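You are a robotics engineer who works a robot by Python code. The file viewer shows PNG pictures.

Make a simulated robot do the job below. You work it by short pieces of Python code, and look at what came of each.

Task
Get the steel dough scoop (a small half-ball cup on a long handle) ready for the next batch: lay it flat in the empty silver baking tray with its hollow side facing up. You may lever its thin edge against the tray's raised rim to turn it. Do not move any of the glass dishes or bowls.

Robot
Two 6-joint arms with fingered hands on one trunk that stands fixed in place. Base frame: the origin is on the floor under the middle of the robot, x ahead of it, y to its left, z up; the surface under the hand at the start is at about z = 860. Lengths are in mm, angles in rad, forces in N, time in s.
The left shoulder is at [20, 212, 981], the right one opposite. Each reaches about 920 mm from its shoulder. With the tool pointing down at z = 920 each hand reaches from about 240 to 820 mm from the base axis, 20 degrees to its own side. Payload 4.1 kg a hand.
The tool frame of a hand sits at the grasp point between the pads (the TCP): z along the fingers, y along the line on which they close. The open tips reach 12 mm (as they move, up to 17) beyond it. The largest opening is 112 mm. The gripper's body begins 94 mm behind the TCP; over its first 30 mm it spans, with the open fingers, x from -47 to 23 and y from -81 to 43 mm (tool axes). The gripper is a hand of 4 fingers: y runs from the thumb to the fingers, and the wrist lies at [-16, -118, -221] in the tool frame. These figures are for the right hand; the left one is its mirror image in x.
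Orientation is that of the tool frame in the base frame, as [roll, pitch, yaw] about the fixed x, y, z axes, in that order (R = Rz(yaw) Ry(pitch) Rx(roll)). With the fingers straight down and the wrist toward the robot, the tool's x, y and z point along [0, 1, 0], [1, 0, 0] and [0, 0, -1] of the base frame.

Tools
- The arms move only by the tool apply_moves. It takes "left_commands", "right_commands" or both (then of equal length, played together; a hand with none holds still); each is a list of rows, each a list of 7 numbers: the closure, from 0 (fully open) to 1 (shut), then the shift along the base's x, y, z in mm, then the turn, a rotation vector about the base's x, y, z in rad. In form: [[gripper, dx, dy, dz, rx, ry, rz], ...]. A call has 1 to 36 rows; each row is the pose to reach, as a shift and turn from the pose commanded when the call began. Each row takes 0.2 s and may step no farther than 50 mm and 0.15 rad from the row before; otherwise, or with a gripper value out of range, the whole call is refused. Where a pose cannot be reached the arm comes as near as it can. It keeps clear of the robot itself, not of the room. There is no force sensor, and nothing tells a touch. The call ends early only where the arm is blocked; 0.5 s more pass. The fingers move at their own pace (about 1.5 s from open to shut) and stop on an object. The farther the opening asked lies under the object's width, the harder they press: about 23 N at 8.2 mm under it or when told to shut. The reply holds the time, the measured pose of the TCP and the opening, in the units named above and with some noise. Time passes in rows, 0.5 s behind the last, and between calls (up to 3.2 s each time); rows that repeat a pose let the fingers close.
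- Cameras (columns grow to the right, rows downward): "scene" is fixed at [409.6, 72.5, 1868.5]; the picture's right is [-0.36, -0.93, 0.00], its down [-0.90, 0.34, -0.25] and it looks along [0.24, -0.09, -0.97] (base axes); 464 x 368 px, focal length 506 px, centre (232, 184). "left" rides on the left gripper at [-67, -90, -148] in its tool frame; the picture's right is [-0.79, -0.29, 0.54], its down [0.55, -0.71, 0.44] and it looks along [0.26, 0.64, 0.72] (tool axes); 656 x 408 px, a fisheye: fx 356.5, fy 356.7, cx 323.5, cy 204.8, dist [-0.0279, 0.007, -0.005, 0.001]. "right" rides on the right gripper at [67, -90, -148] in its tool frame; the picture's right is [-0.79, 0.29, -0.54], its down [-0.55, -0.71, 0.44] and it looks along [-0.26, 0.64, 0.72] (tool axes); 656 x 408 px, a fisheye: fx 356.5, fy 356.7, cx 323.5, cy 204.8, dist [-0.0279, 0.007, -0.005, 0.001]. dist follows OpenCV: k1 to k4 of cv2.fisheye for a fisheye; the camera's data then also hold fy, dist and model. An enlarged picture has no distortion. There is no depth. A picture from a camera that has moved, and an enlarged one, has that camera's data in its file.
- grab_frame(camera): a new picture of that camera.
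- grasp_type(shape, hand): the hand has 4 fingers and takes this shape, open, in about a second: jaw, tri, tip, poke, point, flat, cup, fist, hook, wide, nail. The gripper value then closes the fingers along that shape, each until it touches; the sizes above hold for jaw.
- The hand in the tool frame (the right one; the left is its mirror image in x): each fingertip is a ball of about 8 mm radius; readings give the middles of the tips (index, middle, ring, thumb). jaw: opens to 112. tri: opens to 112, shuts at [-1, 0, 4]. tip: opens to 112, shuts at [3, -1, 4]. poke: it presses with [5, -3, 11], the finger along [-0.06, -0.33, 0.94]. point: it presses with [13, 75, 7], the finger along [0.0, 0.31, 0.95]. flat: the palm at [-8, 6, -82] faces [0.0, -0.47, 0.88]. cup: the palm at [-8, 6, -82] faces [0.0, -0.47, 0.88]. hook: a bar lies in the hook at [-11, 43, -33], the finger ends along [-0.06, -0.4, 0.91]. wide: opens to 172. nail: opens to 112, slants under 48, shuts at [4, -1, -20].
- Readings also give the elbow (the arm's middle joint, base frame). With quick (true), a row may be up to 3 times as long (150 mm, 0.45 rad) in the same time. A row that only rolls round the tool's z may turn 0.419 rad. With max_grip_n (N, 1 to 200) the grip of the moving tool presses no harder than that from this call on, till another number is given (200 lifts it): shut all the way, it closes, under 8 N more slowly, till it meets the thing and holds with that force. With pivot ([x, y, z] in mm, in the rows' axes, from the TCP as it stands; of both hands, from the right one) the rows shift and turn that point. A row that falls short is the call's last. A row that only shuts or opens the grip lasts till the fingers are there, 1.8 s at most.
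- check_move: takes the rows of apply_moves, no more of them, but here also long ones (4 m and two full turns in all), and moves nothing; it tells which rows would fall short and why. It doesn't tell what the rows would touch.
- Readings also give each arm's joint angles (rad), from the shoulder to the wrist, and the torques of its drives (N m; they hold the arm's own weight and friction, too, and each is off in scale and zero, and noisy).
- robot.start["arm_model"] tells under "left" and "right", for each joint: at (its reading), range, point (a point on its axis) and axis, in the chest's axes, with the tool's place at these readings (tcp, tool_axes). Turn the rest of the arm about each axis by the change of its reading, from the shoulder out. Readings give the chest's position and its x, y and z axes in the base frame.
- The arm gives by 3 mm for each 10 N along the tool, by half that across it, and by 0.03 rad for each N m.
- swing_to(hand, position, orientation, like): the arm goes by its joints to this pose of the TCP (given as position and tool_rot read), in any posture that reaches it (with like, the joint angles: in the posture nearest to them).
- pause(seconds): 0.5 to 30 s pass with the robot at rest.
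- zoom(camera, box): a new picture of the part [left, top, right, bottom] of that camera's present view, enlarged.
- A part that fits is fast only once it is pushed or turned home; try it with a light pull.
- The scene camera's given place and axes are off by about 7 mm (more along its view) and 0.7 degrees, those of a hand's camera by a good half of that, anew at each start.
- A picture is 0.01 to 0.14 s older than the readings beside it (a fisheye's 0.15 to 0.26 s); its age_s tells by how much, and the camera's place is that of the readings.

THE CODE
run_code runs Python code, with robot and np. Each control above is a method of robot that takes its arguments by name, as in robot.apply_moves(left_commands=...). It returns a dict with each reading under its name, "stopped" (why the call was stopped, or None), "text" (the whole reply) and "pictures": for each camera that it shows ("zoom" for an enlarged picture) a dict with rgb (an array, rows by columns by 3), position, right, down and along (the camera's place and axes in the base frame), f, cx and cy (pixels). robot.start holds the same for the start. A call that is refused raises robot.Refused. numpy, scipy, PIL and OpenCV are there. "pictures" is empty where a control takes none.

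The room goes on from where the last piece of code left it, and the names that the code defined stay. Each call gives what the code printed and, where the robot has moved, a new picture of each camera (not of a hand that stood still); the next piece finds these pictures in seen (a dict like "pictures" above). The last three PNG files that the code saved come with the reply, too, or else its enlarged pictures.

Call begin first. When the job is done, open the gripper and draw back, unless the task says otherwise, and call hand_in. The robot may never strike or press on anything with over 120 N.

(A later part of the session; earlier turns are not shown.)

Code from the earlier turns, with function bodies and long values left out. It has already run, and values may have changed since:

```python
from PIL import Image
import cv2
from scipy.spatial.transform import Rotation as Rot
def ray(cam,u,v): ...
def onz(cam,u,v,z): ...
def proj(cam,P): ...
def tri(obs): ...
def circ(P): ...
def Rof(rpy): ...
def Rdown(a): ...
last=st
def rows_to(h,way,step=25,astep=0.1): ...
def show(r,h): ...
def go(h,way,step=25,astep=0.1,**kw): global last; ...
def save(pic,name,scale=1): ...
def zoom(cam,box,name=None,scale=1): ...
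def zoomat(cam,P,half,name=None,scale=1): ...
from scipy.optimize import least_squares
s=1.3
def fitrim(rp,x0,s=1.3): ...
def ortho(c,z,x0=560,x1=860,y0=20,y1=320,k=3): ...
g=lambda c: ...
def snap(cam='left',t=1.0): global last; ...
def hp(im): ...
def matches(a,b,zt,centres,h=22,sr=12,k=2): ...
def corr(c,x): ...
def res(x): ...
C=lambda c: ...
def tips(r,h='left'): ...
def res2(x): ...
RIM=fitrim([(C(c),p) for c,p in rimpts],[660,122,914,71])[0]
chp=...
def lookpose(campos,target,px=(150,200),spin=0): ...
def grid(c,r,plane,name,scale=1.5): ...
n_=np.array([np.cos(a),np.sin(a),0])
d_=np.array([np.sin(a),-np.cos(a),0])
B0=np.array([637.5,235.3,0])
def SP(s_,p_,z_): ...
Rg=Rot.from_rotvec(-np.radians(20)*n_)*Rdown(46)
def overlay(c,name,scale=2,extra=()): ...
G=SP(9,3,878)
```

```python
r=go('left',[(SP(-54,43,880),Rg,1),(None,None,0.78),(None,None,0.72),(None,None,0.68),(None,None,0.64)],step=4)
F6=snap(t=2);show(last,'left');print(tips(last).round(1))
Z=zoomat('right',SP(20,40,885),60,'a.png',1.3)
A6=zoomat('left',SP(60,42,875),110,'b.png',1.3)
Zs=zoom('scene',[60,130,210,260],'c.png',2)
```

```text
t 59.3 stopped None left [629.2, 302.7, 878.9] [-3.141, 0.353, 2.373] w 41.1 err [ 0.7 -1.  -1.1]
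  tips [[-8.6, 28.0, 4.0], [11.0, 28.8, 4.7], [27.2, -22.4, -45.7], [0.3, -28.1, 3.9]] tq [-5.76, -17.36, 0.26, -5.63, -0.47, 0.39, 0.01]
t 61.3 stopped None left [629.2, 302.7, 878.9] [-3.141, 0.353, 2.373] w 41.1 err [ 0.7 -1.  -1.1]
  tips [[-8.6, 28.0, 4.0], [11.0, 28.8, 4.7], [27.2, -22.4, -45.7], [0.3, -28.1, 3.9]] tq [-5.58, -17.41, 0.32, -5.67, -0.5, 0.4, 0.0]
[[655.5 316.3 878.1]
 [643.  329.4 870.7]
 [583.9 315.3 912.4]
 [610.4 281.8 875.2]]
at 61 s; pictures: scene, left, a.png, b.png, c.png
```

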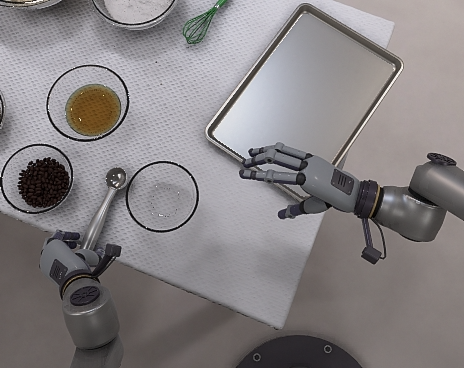

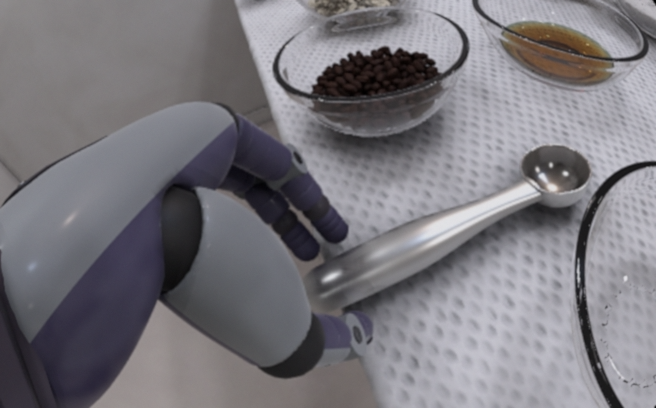

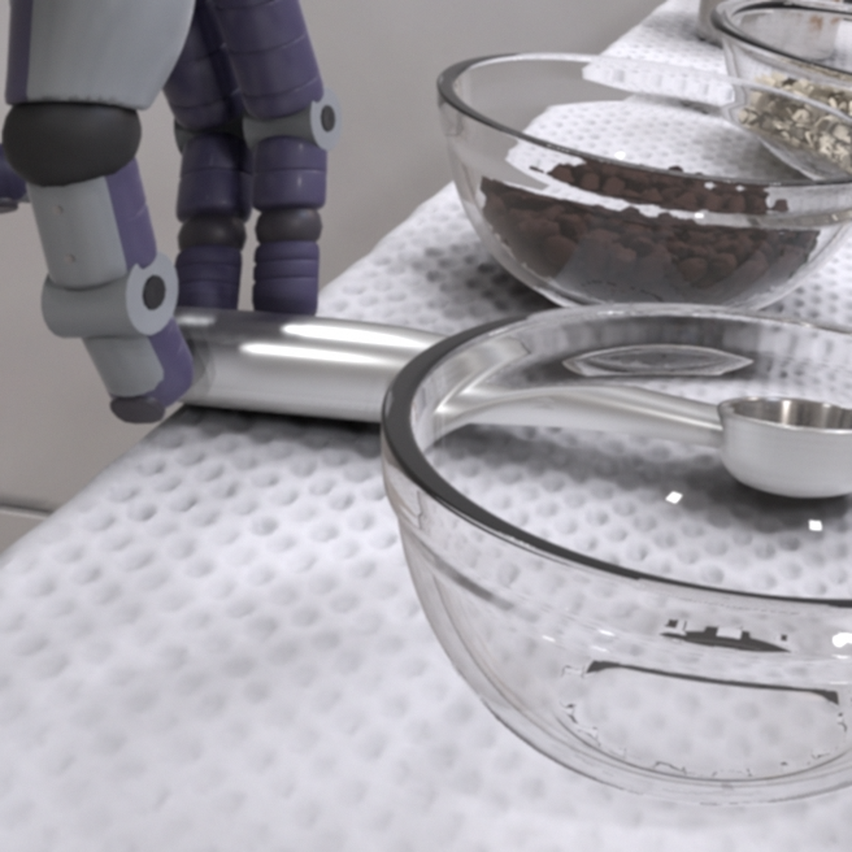

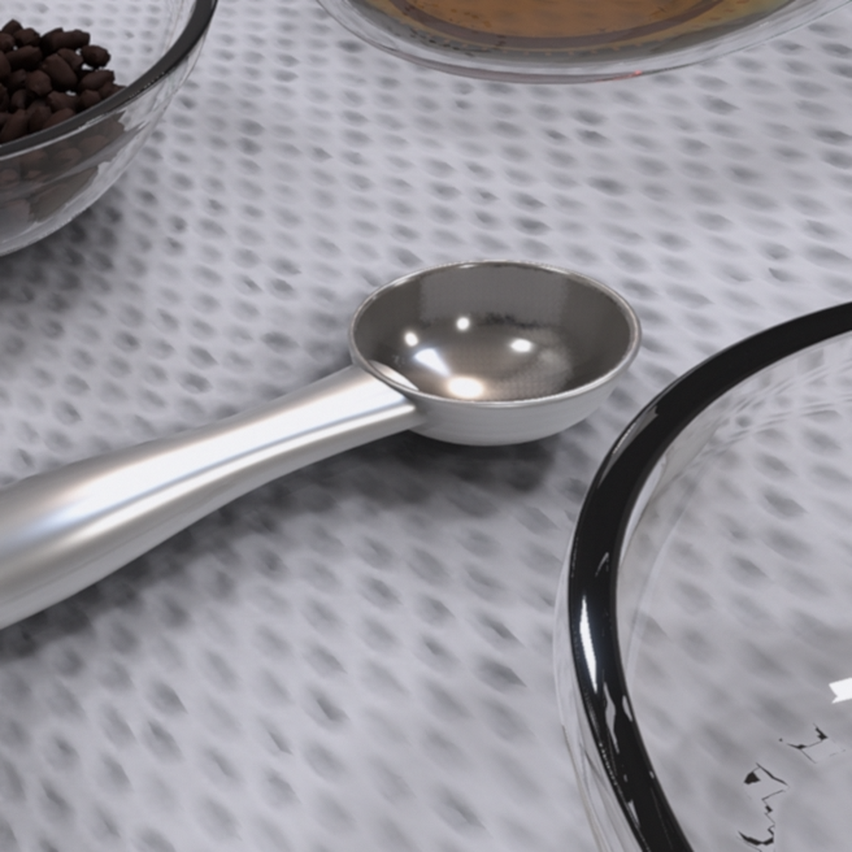

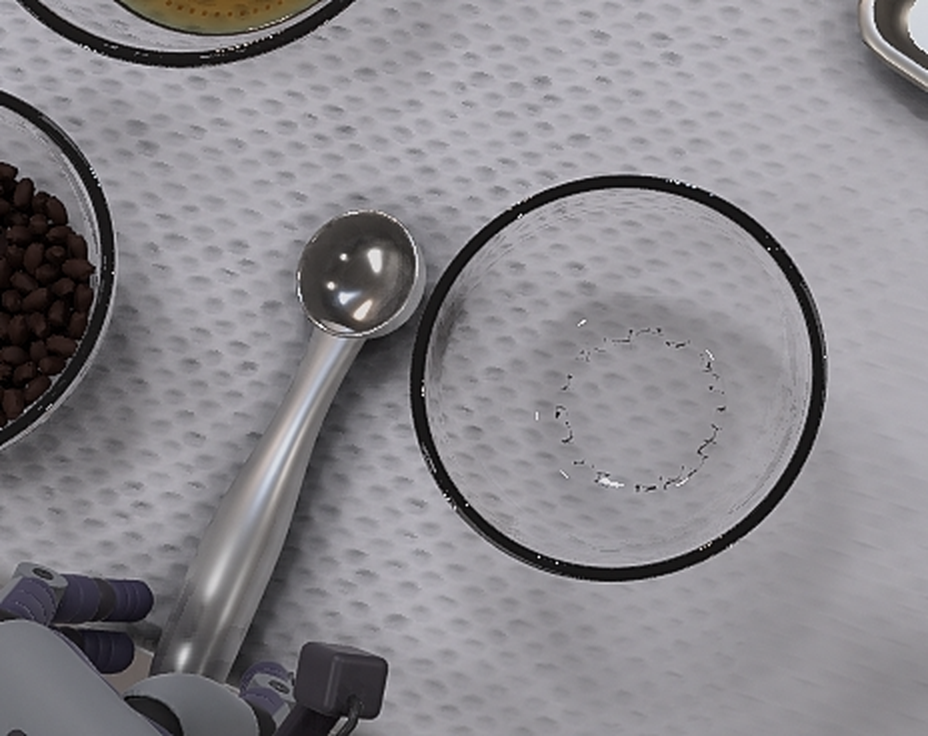

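```python
Zs6=Zs
r=go('left',[(SP(-62,43,915),Rg,0.62),(SP(-10,42,960),Rdown(46),0.6)],step=10)
F7=snap();A7=zoomat('left',SP(20,42,875),150,'a.png',1.3)
B7=zoomat('left',SP(92,38,880),50,'b.png',1.3)
Image.fromarray(np.hstack([ortho(C(c),873,590,790,140,340,k=4) for c in (A6,A7)])).save('c.png')
```

```text
t 63.9 stopped None left [660.8, 271.7, 961.2] [-3.139, -0.001, 2.373] w 45.2 err [ 1.3 -0.8  1.2]
  tips [[-8.9, 29.7, 4.4], [10.9, 29.8, 3.3], [27.2, -22.4, -45.7], [0.1, -30.2, 3.2]] tq [-6.77, -18.53, 0.41, -6.65, -1.41, 0.05, 0.09]
at 65 s; pictures: scene, left, a.png, b.png, c.png
```

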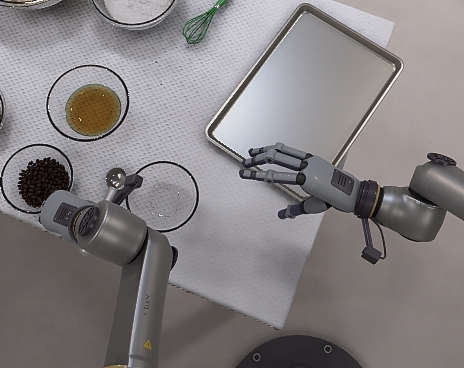

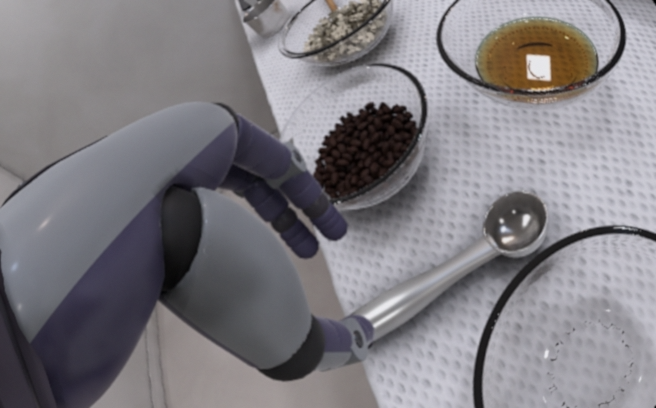

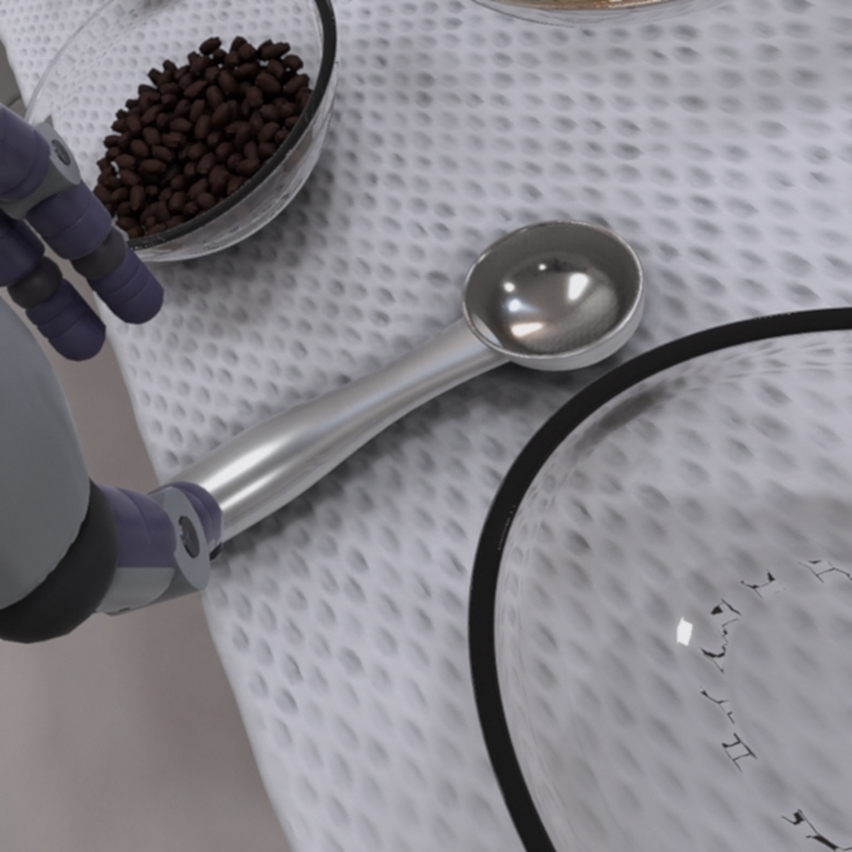

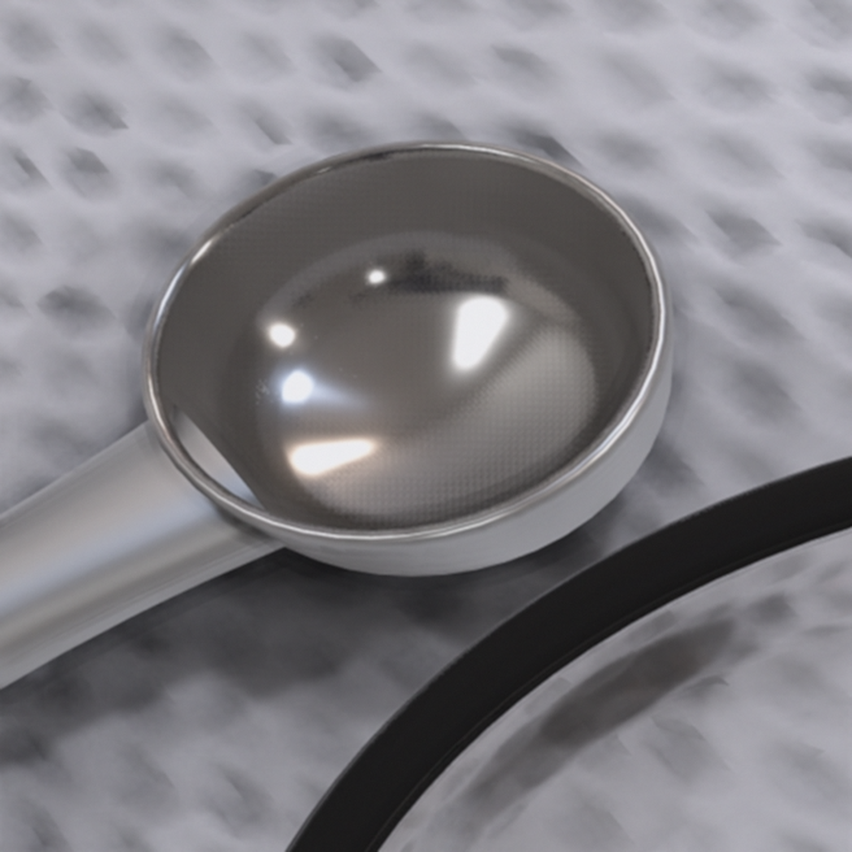

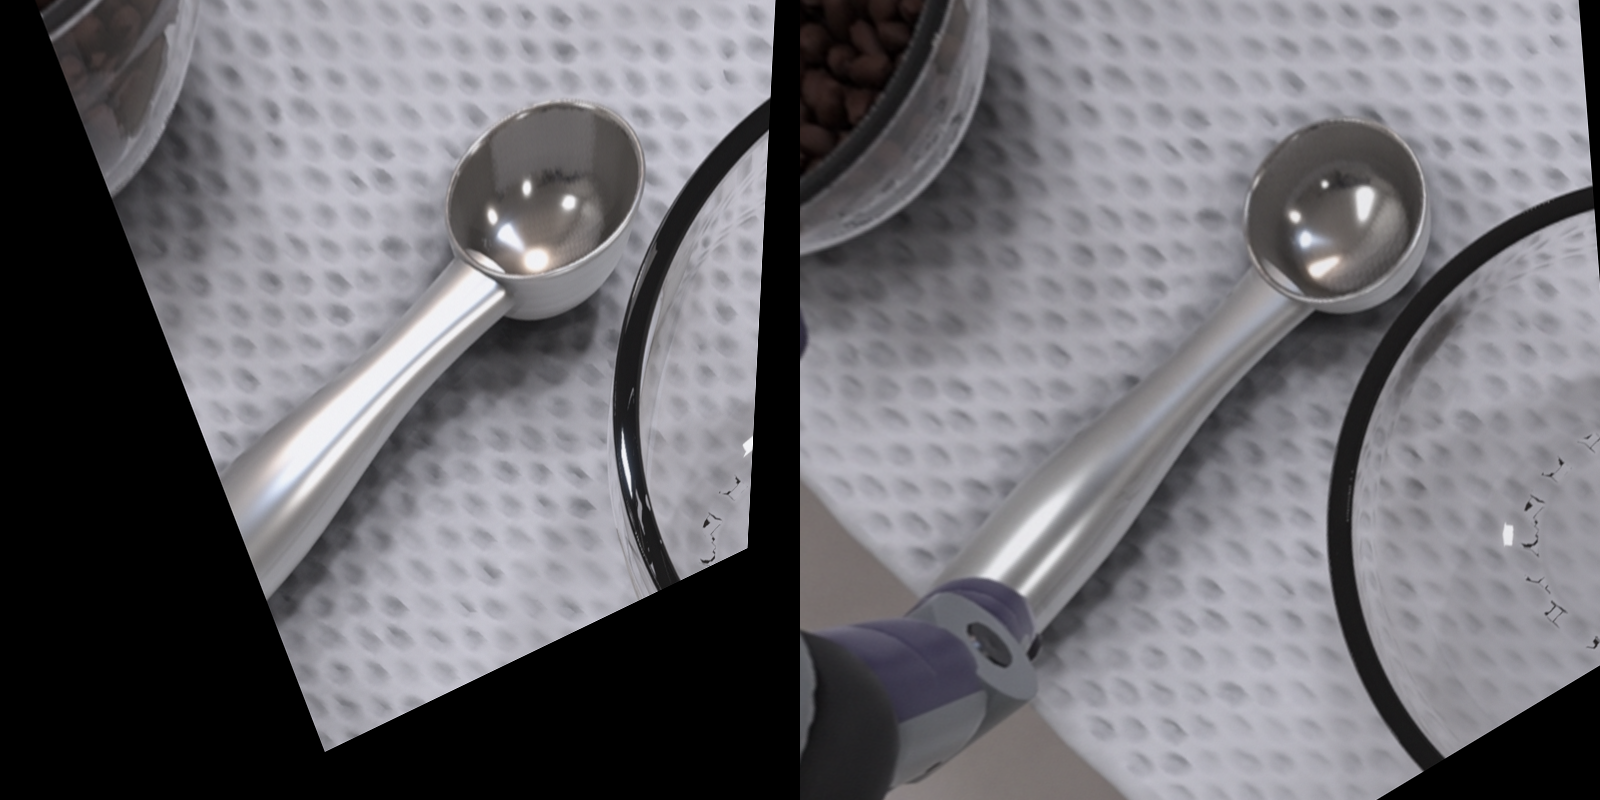

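```python
def fitcup(rp,x0,s=1.3,rad=None):
    def res(x):
        nrm=np.array([x[3],x[4],1.]);nrm/=np.linalg.norm(nrm);e=[]
        for c,pts in rp:
            for u,v in pts:
                o,d=ray(c,u/s,v/s);P=o+d*((x[:3]-o)@nrm)/(d@nrm);e.append(np.linalg.norm(P-x[:3])-x[5])
        if rad: e.append((x[5]-rad)*20)
        return np.array(e)
    o=least_squares(res,np.r_[x0,0,0,22.]);x=o.x
    return x,np.std(o.fun)
cp=[(C(B7),[(149,370),(190,262),(290,180),(430,146),(570,175),(645,250),(662,320),(610,440),(500,510),(380,537),(260,520),(180,458)]),
(C(A6),[(353,335),(400,282),(495,262),(590,280),(637,335),(590,385),(485,404),(400,387)])]
x,e=fitcup(cp,[730,205,882]);print(x.round(3),e,'tilt along d,n deg',np.degrees(np.arctan([x[3:5]@d_[:2],x[3:5]@n_[:2]])).round(1))
def sp(P): P=np.array(P)-B0;return np.array([P@d_,P@n_,P[2]]).round(1)
print('cup',sp(x[:3]))
for zz in (871,875):
  for (a1,a2) in [((205,458),(258,520)),((290,407),(322,478)),((380,373),(398,421))]:
    P1=onz(C(A7),a1[0]/s,a1[1]/s,zz);P2=onz(C(A7),a2[0]/s,a2[1]/s,zz);print(zz,sp(P1),sp(P2),sp((P1+P2)/2))
ch=[(C(F7),[(2*u,2*v) for u,v in [(380,66),(410,76),(423,110),(412,150),(380,183),(345,199)]]),(C(F6),[(2*u,2*v) for u,v in [(277,68),(300,93),(370,101),(440,80),(466,40),(450,20),(300,37)]])]+chp[:1]
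CH=fitrim(ch,[780,335,918,70],2);print(CH,sp(CH[0][:3]))
print('empty',sp(RIM[:3]),sp(fitrim([(C(A7),[(482,630),(510,500),(600,395),(720,335),(840,320),(505,780)]),(C(A6),[(590,600),(620,480),(700,390),(830,325),(620,770)])],RIM)[0][:3]))
```

```text
[7.34707e+02 2.05665e+02 8.80671e+02 1.13000e-01 2.21000e-01 2.28660e+01] 0.28359484402741236 tilt along d,n deg [-4.1 13.4]
cup [ 90.5  46.2 880.7]
871 [-30.5  57.2 871. ] [-21.6  29.8 871. ] [-26.   43.5 871. ]
871 [  5.2  57.7 871. ] [  3.8  31.8 871. ] [  4.5  44.8 871. ]
871 [ 36.8  52.3 871. ] [ 33.6  36.  871. ] [ 35.2  44.2 871. ]
875 [-29.   55.5 875. ] [-20.3  28.6 875. ] [-24.7  42.  875. ]
875 [  6.  56. 875.] [  4.6  30.5 875. ] [  5.3  43.2 875. ]
875 [ 37.1  50.6 875. ] [ 33.9  34.6 875. ] [ 35.5  42.6 875. ]
(array([779.3, 343.6, 918.8,  68.6]), array([-1.4, -1.2, -1.9,  0.5,  0.6, -0.4, -1.4, -0.6,  2. ,  1. , -0.4,
        0.6, -5.4, -0.2,  6.2,  2.7, -0.5, -1. ,  0.5,  0.3])) [ 26.8 176.4 918.8]
empty [ 88.  -61.6 915.6] [ 87.1 -65.2 917.2]
at 65 s; pictures: none, as the robot has not moved
```

```python
Rv=Rot.from_rotvec(-np.radians(5)*n_)*Rdown(46)
r=go('left',[(SP(-14,39.5,935),Rv,0.6),(SP(-10,39.5,898),Rv,0.6)],step=7)
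F8=snap();show(last,'left');print([sp(t).tolist() for t in tips(last)])
Z=zoomat('right',SP(10,42,895),55,'a.png',1.3)
A8=zoomat('left',SP(0,70,890),120,'b.png',1.3)
```

```text
t 67.2 stopped None left [658.0, 270.5, 897.3] [-3.14, 0.083, 2.373] w 45.2 err [ 0.3 -0.2 -0.7]
  tips [[-8.9, 29.7, 4.4], [10.9, 29.8, 3.3], [27.2, -22.4, -45.7], [0.1, -30.2, 3.2]] tq [-6.67, -18.21, 0.24, -6.44, -1.09, 0.11, 0.1]
t 68.2 stopped None left [658.1, 270.4, 897.5] [-3.14, 0.083, 2.373] w 45.2 err [ 0.4 -0.3 -0.5]
  tips [[-8.9, 29.7, 4.4], [10.9, 29.8, 3.3], [27.2, -22.4, -45.7], [0.1, -30.2, 3.2]] tq [-6.61, -18.82, 0.41, -6.27, -1.04, 0.13, 0.07]
[[-0.3, 69.2, 893.8], [-20.1, 69.4, 893.3], [-40.5, 17.3, 940.8], [-9.4, 9.4, 894.4]]
at 68 s; pictures: scene, left, a.png, b.png
```

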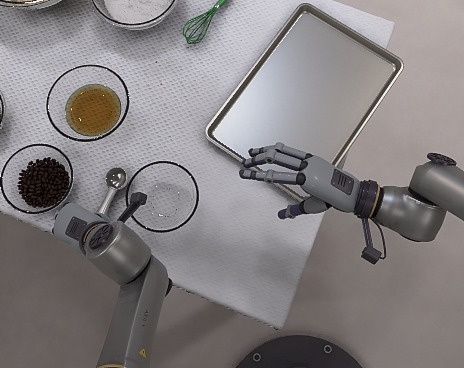

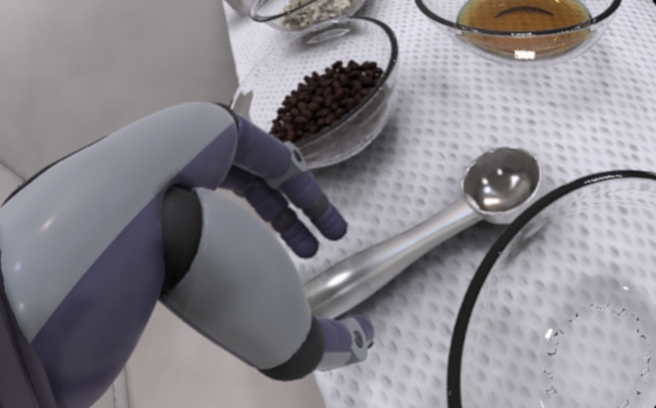

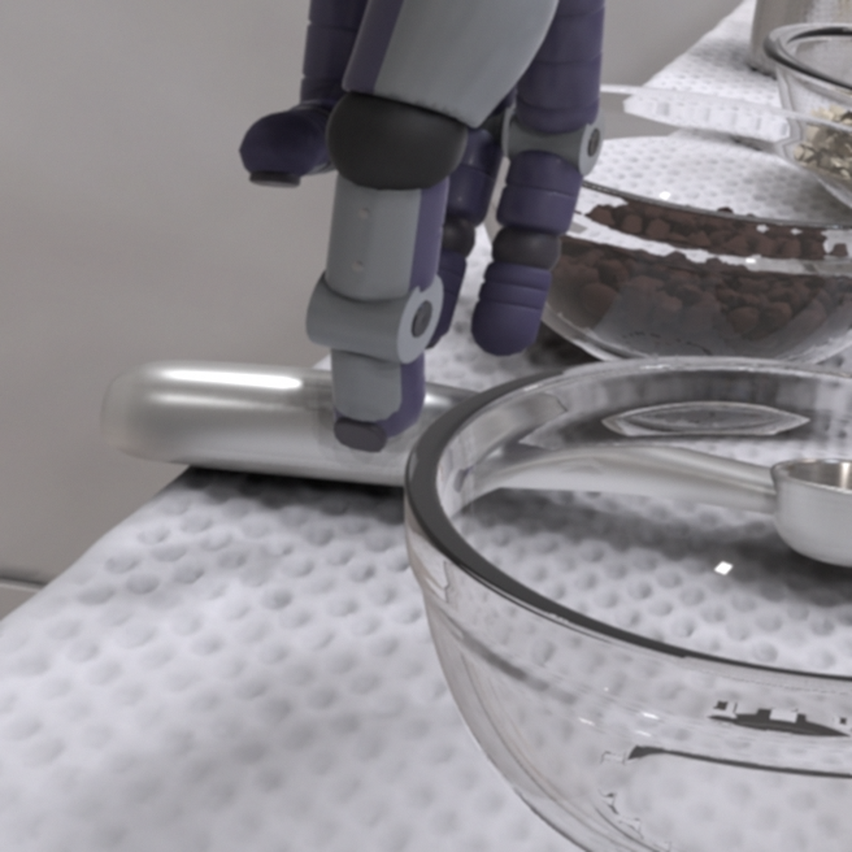

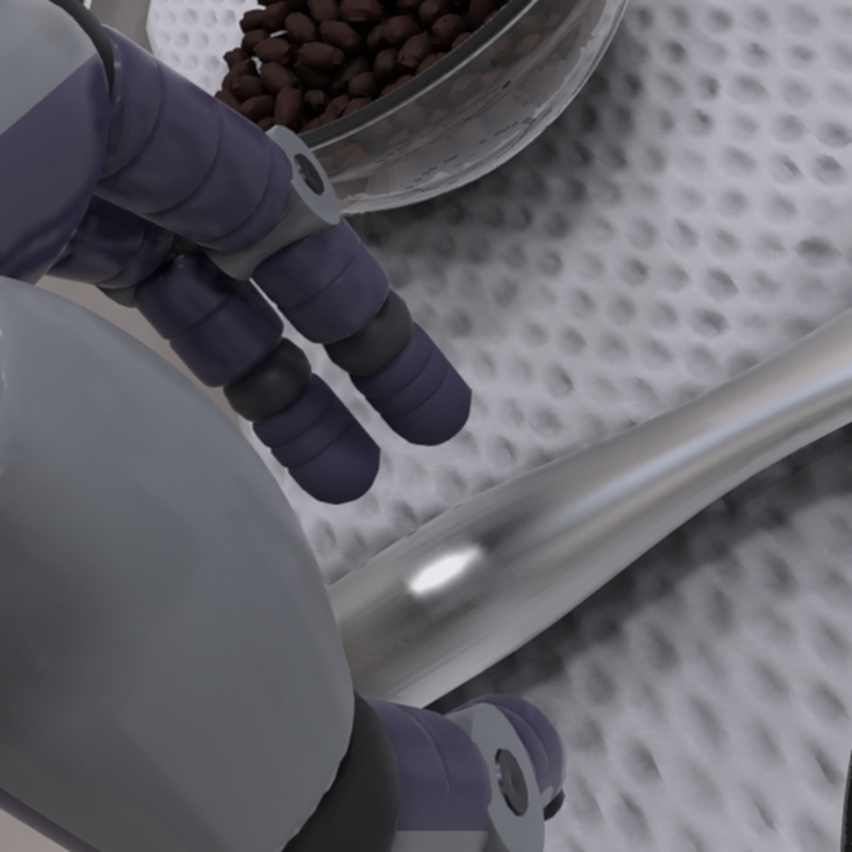

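```python
r=go('left',[(SP(-7,39.5,879),Rv,0.6)],step=4)
for zz in (877,875.5,874):
    r=go('left',[(SP(-7,39,zz),Rv,0.6)],step=4)
    if r['left_position'][2]-zz>1.0: break
F8=snap();show(last,'left');print([sp(t).tolist() for t in tips(last)])
Z=zoomat('right',SP(10,42,895),55,'a.png',1.3)
A8=zoomat('left',SP(0,70,890),120,'b.png',1.3)
```

```text
t 69.5 stopped None left [660.1, 267.5, 877.5] [-3.14, 0.083, 2.373] w 45.2 err [ 0.2 -1.1 -1.5]
  tips [[-8.9, 29.7, 4.4], [10.9, 29.8, 3.3], [27.2, -22.4, -45.7], [0.1, -30.2, 3.2]] tq [-6.4, -19.39, 0.25, -5.76, -1.03, 0.1, 0.09]
t 70.0 stopped None left [660.8, 267.3, 877.8] [-3.14, 0.083, 2.373] w 45.2 err [ 1.2 -0.9  0.8]
  tips [[-8.9, 29.7, 4.4], [10.9, 29.8, 3.3], [27.2, -22.4, -45.7], [0.1, -30.2, 3.2]] tq [-6.61, -18.68, 0.5, -5.88, -1.04, 0.12, 0.1]
t 70.4 stopped None left [661.0, 266.7, 875.7] [-3.14, 0.083, 2.373] w 45.2 err [ 1.4 -1.5  0.2]
  tips [[-8.9, 29.7, 4.4], [10.9, 29.8, 3.3], [27.2, -22.4, -45.7], [0.1, -30.2, 3.2]] tq [-6.5, -18.84, 0.22, -5.84, -1.07, 0.15, 0.08]
t 70.9 stopped None left [660.7, 268.6, 874.1] [-3.14, 0.083, 2.373] w 45.2 err [1.1 0.4 0.1]
  tips [[-8.9, 29.7, 4.4], [10.9, 29.8, 3.3], [27.2, -22.4, -45.7], [0.1, -30.2, 3.2]] tq [-6.32, -18.4, 0.33, -5.65, -1.04, 0.08, 0.1]
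t 71.9 stopped None left [660.7, 268.5, 873.8] [-3.14, 0.083, 2.373] w 45.2 err [ 1.1  0.3 -0.2]
  tips [[-8.9, 29.7, 4.4], [10.9, 29.8, 3.3], [27.2, -22.4, -45.7], [0.1, -30.2, 3.2]] tq [-6.54, -19.25, 0.33, -6.21, -1.01, 0.19, 0.05]
[[2.9, 69.7, 870.1], [-16.9, 69.8, 869.6], [-37.3, 17.7, 917.1], [-6.2, 9.8, 870.7]]
at 72 s; pictures: scene, left, a.png, b.png
```

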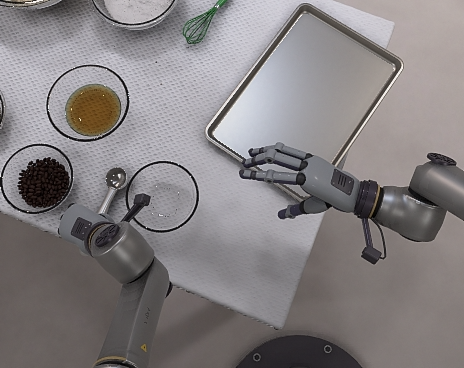

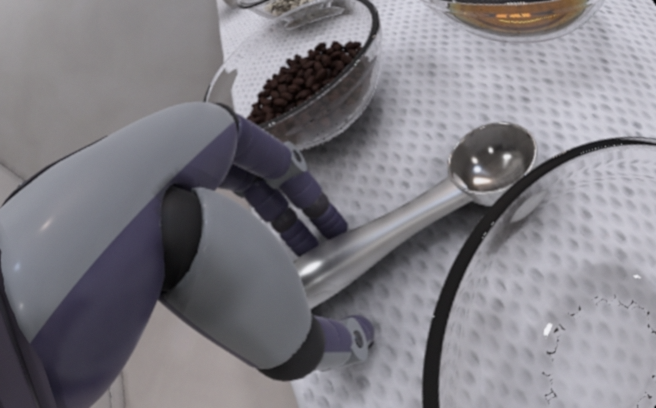

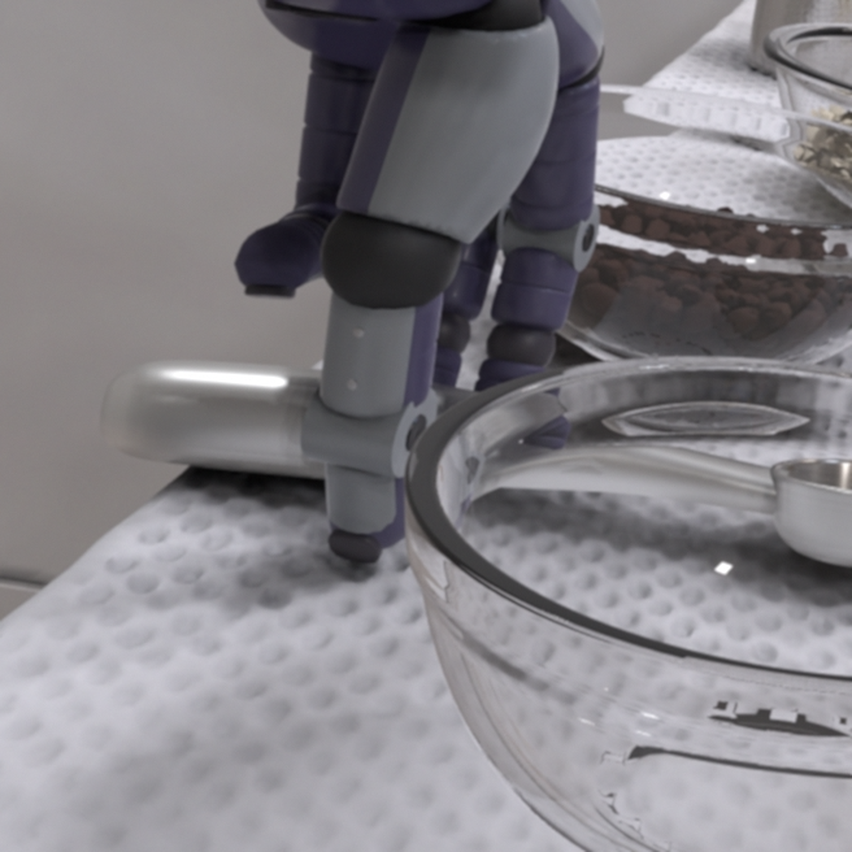

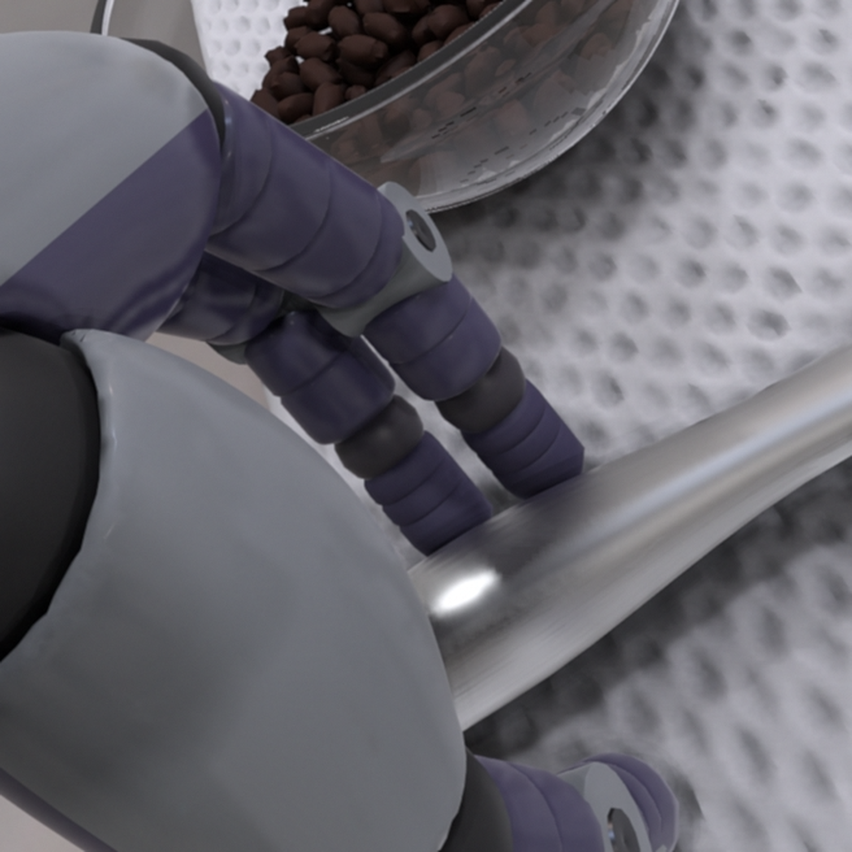

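```python
r=go('left',[(SP(-7,38.5,873.3),Rv,0.6),(None,None,0.66),(None,None,0.72),(None,None,0.78),(None,None,1.0),(None,None,1.0)],max_grip_n=20)
F8=snap();show(last,'left');print([sp(t).tolist() for t in tips(last)])
Z=zoomat('right',SP(30,42,885),65,'a.png',1.3)
A8=zoomat('left',SP(30,42,875),130,'b.png',1.3)
```

```text
t 74.0 stopped None left [660.2, 267.6, 874.5] [3.141, 0.083, 2.373] w 24.5 err [ 1.  -0.3  1.2]
  tips [[-7.7, 20.1, 4.6], [10.7, 20.4, 3.7], [27.1, -23.6, -61.6], [-0.9, -15.5, 2.9]] tq [-6.65, -18.46, 0.29, -5.42, -0.91, 0.1, 0.11]
t 75.0 stopped None left [660.2, 267.6, 874.5] [3.141, 0.083, 2.373] w 24.5 err [ 1.  -0.3  1.2]
  tips [[-7.7, 20.1, 4.6], [10.7, 20.4, 3.7], [27.4, -25.6, -62.8], [-0.9, -15.5, 2.9]] tq [-6.55, -18.19, 0.22, -5.49, -0.76, 0.06, 0.08]
[[2.0, 59.1, 870.6], [-16.5, 59.4, 869.9], [-38.6, 13.4, 934.8], [-5.0, 23.5, 871.7]]
at 75 s; pictures: scene, left, a.png, b.png
```

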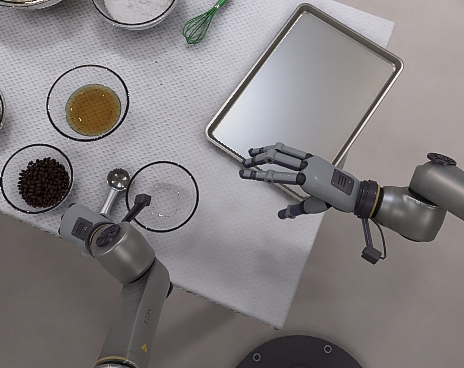

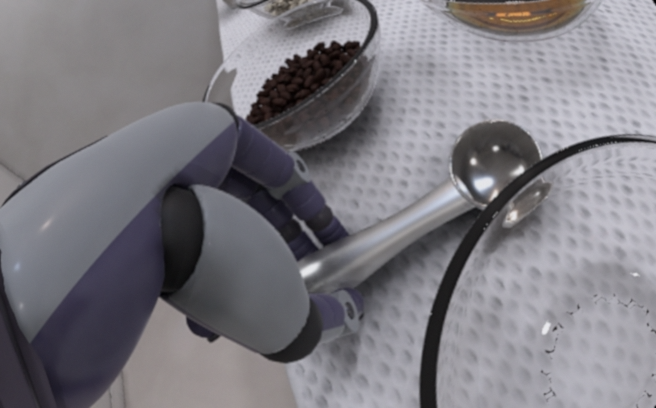

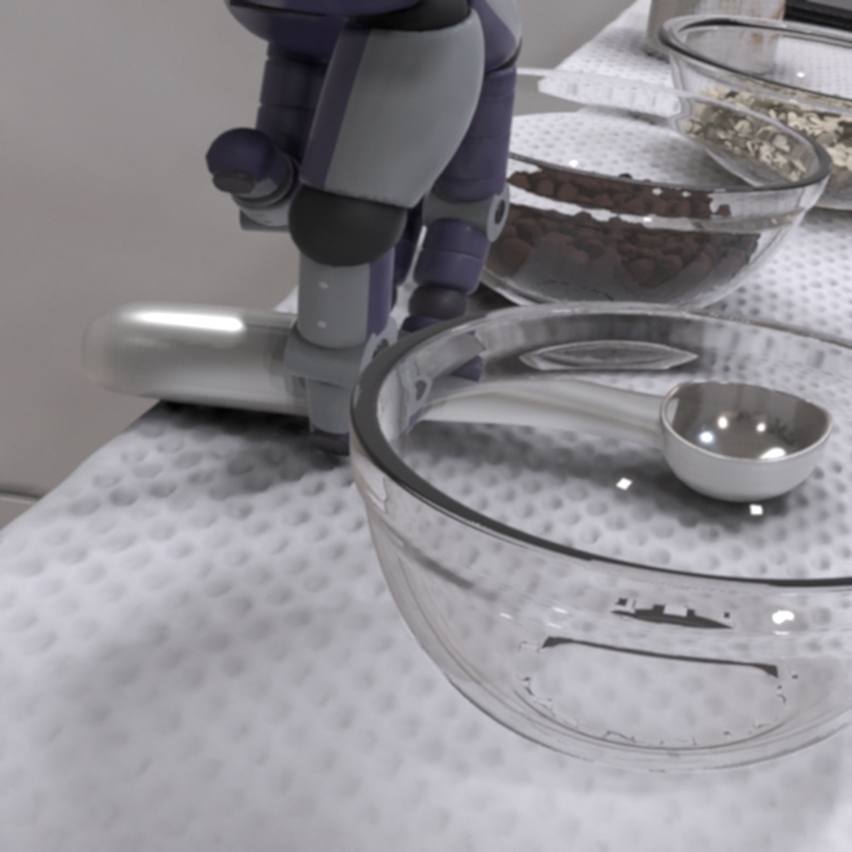

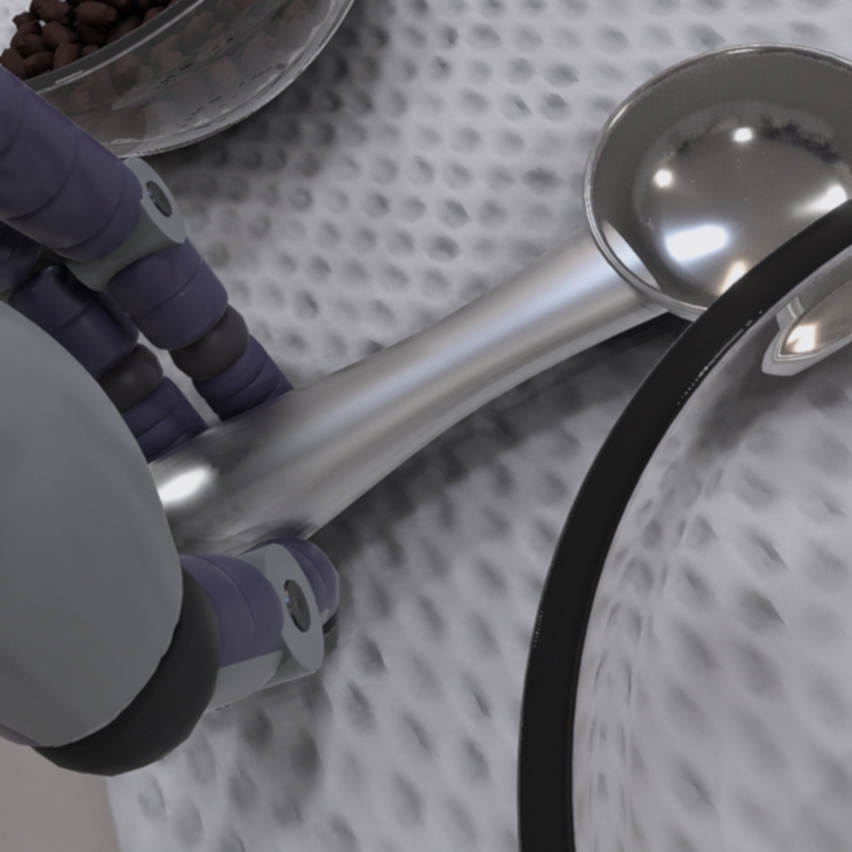

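```python
Rv2=Rot.from_rotvec([0,0,np.radians(5)])*Rv
r=go('left',[(SP(-8,39,879),Rv,1),(SP(-12,40,889),Rv2,1)],step=3,astep=0.03)
F9=snap(t=1.5);show(last,'left')
Z=zoomat('right',SP(30,42,895),65,'a.png',1.3)
A9=zoomat('left',SP(50,46,888),130,'b.png',1.3)
```

```text
t 76.5 stopped None left [656.2, 271.4, 888.7] [3.141, 0.087, 2.461] w 24.4 err [-0.5 -1.  -0.3]
  tips [[-7.7, 20.1, 4.6], [11.5, 20.1, 3.0], [27.4, -25.6, -62.8], [-1.3, -14.6, 2.4]] tq [-7.06, -19.67, 0.29, -6.58, -1.1, 0.22, 0.04]
t 78.0 stopped None left [656.3, 271.3, 888.6] [-3.141, 0.087, 2.461] w 24.1 err [-0.4 -1.1 -0.4]
  tips [[-7.7, 20.1, 4.6], [11.5, 20.1, 3.0], [27.4, -25.6, -62.8], [-1.3, -14.6, 2.4]] tq [-6.76, -19.6, 0.38, -6.59, -1.18, 0.18, 0.12]
at 78 s; pictures: scene, left, a.png, b.png
```

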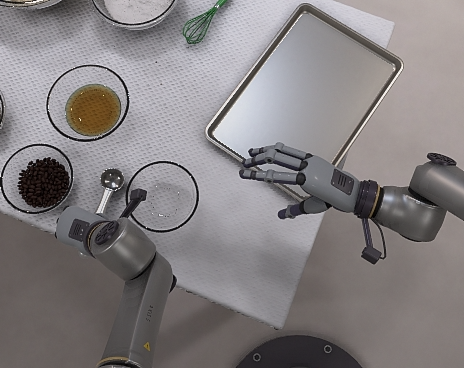

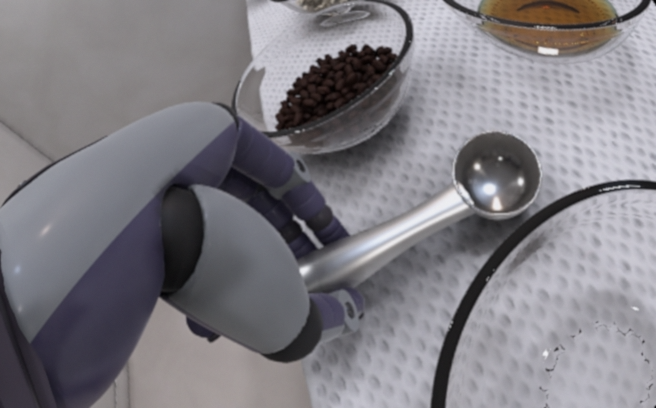

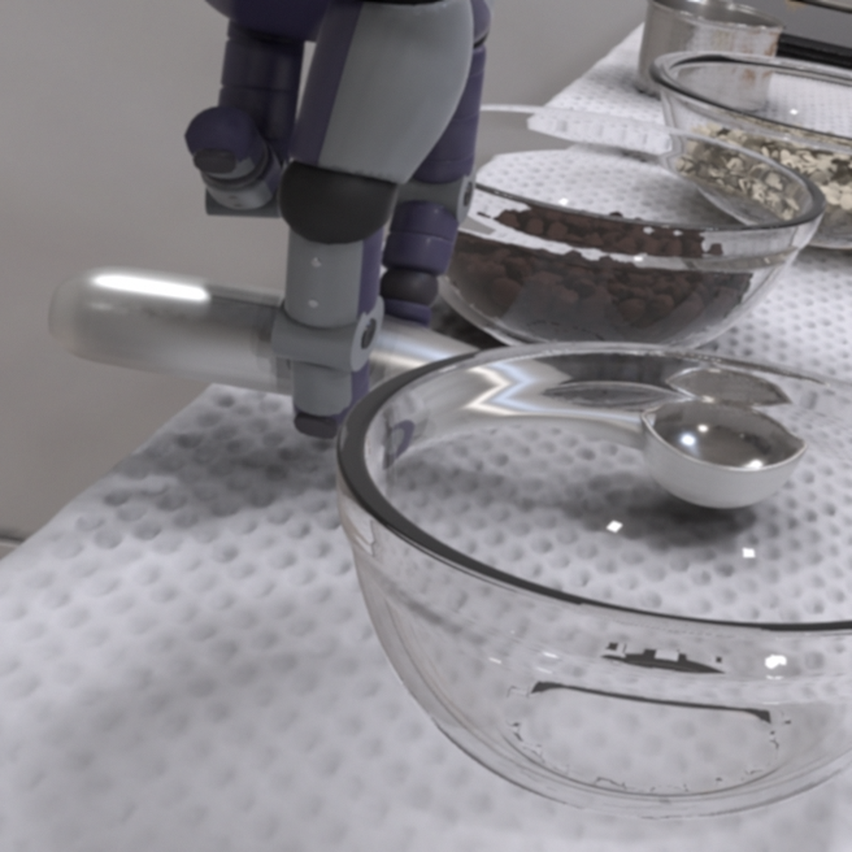

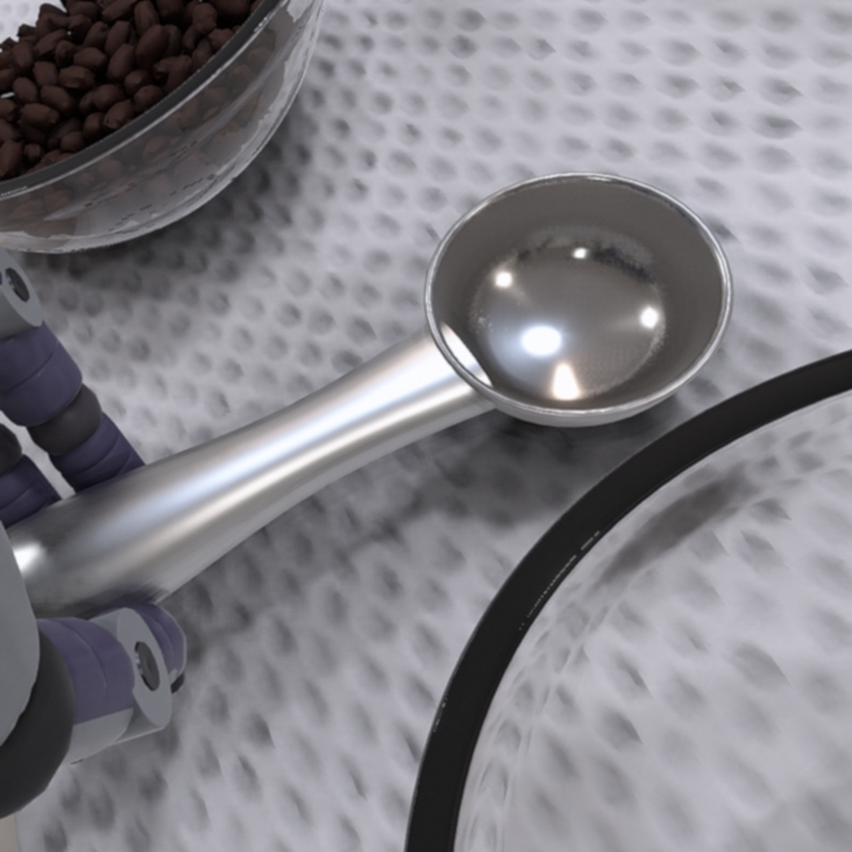

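```python
r=go('left',[(SP(-12,40,900),Rv2,1)],step=3,astep=0.03)
F10=snap(t=1.5);show(last,'left')
Z=zoomat('right',SP(30,42,895),65,'a.png',1.3)
Image.fromarray(np.hstack([cv2.resize(f['rgb'][100:330,280:580],None,fx=2,fy=2,interpolation=cv2.INTER_CUBIC) for f in (F8,F9,F10)])).save('b.png')
```

```text
t 79.1 stopped None left [656.6, 270.2, 899.6] [-3.141, 0.085, 2.461] w 23.3 err [-0.1 -2.2 -0.4]
  tips [[-8.7, 19.3, 4.7], [11.4, 18.6, 3.2], [27.4, -25.6, -62.8], [-0.2, -14.9, 2.2]] tq [-6.86, -19.3, 0.25, -6.72, -1.14, 0.21, 0.09]
t 80.6 stopped None left [656.4, 270.3, 899.1] [-3.138, 0.086, 2.46] w 22.0 err [-0.3 -2.1 -0.9]
  tips [[-7.8, 19.7, 3.6], [11.4, 18.6, 3.2], [27.4, -25.6, -62.8], [-0.2, -14.9, 2.2]] tq [-6.86, -19.56, 0.39, -6.53, -1.19, 0.18, 0.08]
at 81 s; pictures: scene, left, a.png, b.png
```

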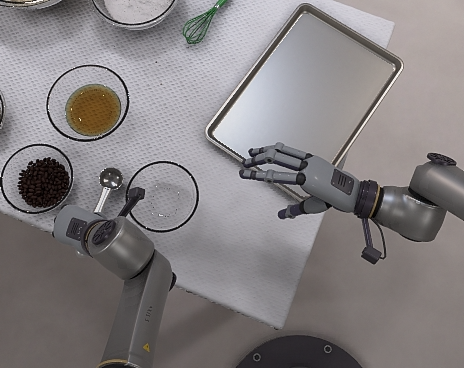

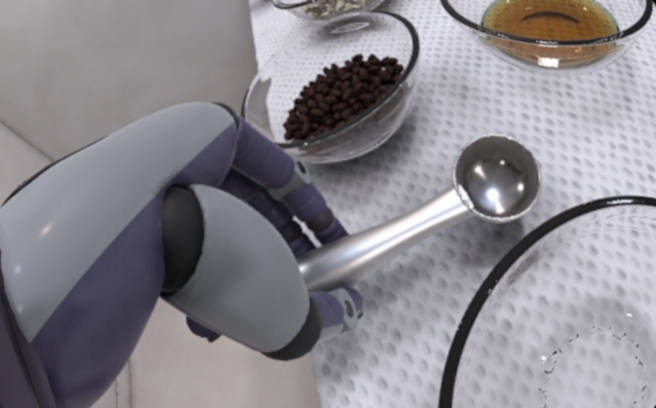

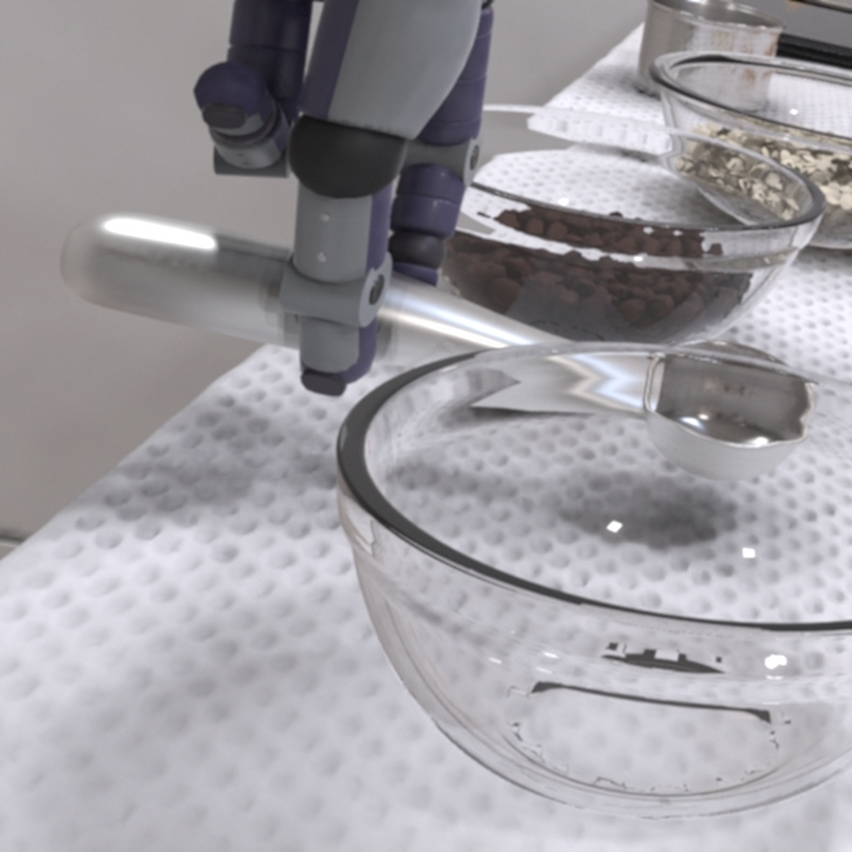

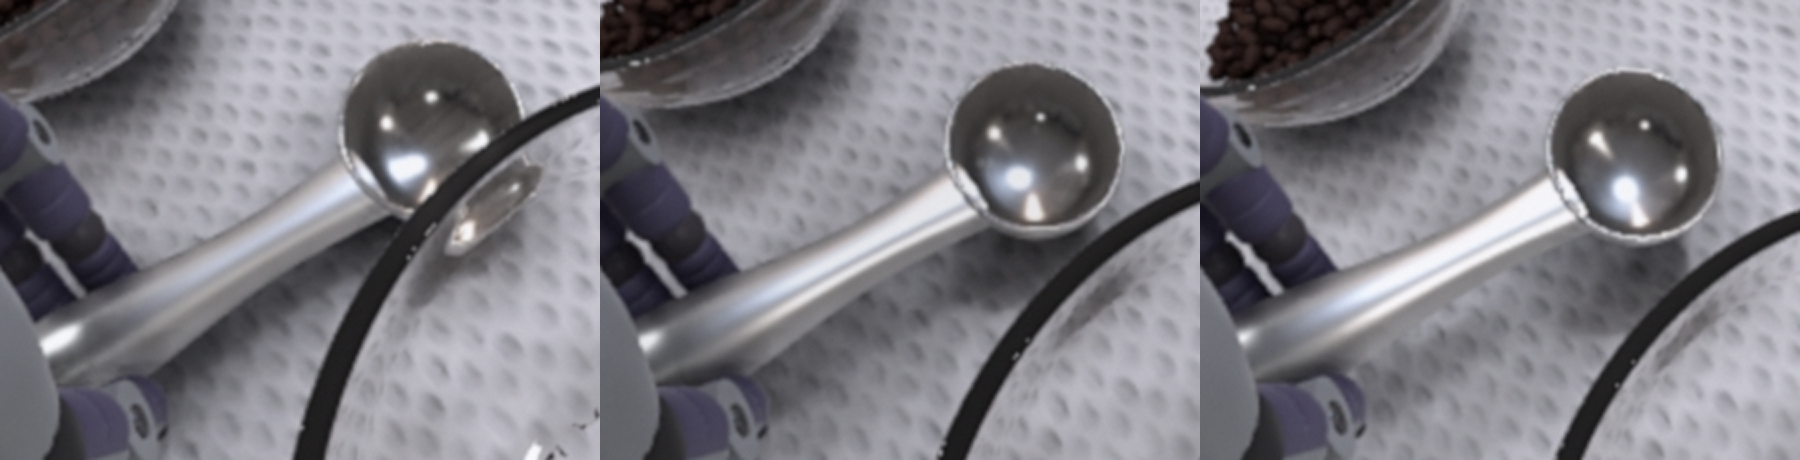

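```python
F11=snap(t=5);show(last,'left')
Z=zoomat('right',SP(30,42,895),65,'a.png',1.3)
Image.fromarray(np.hstack([cv2.resize(f['rgb'][100:330,280:580],None,fx=2,fy=2,interpolation=cv2.INTER_CUBIC) for f in (F10,F11)]+[cv2.resize(cv2.absdiff(F10['rgb'],F11['rgb'])[100:330,280:580]*2,None,fx=2,fy=2)])).save('b.png')
```

```text
t 85.6 stopped None left [656.4, 270.4, 899.1] [-3.138, 0.086, 2.46] w 21.6 err [-0.3 -2.  -0.9]
  tips [[-7.8, 19.7, 3.6], [11.7, 18.7, 4.0], [27.4, -25.6, -62.8], [-0.2, -14.9, 2.2]] tq [-6.92, -19.42, 0.37, -6.67, -1.21, 0.14, 0.09]
at 86 s; pictures: scene, a.png, b.png
```

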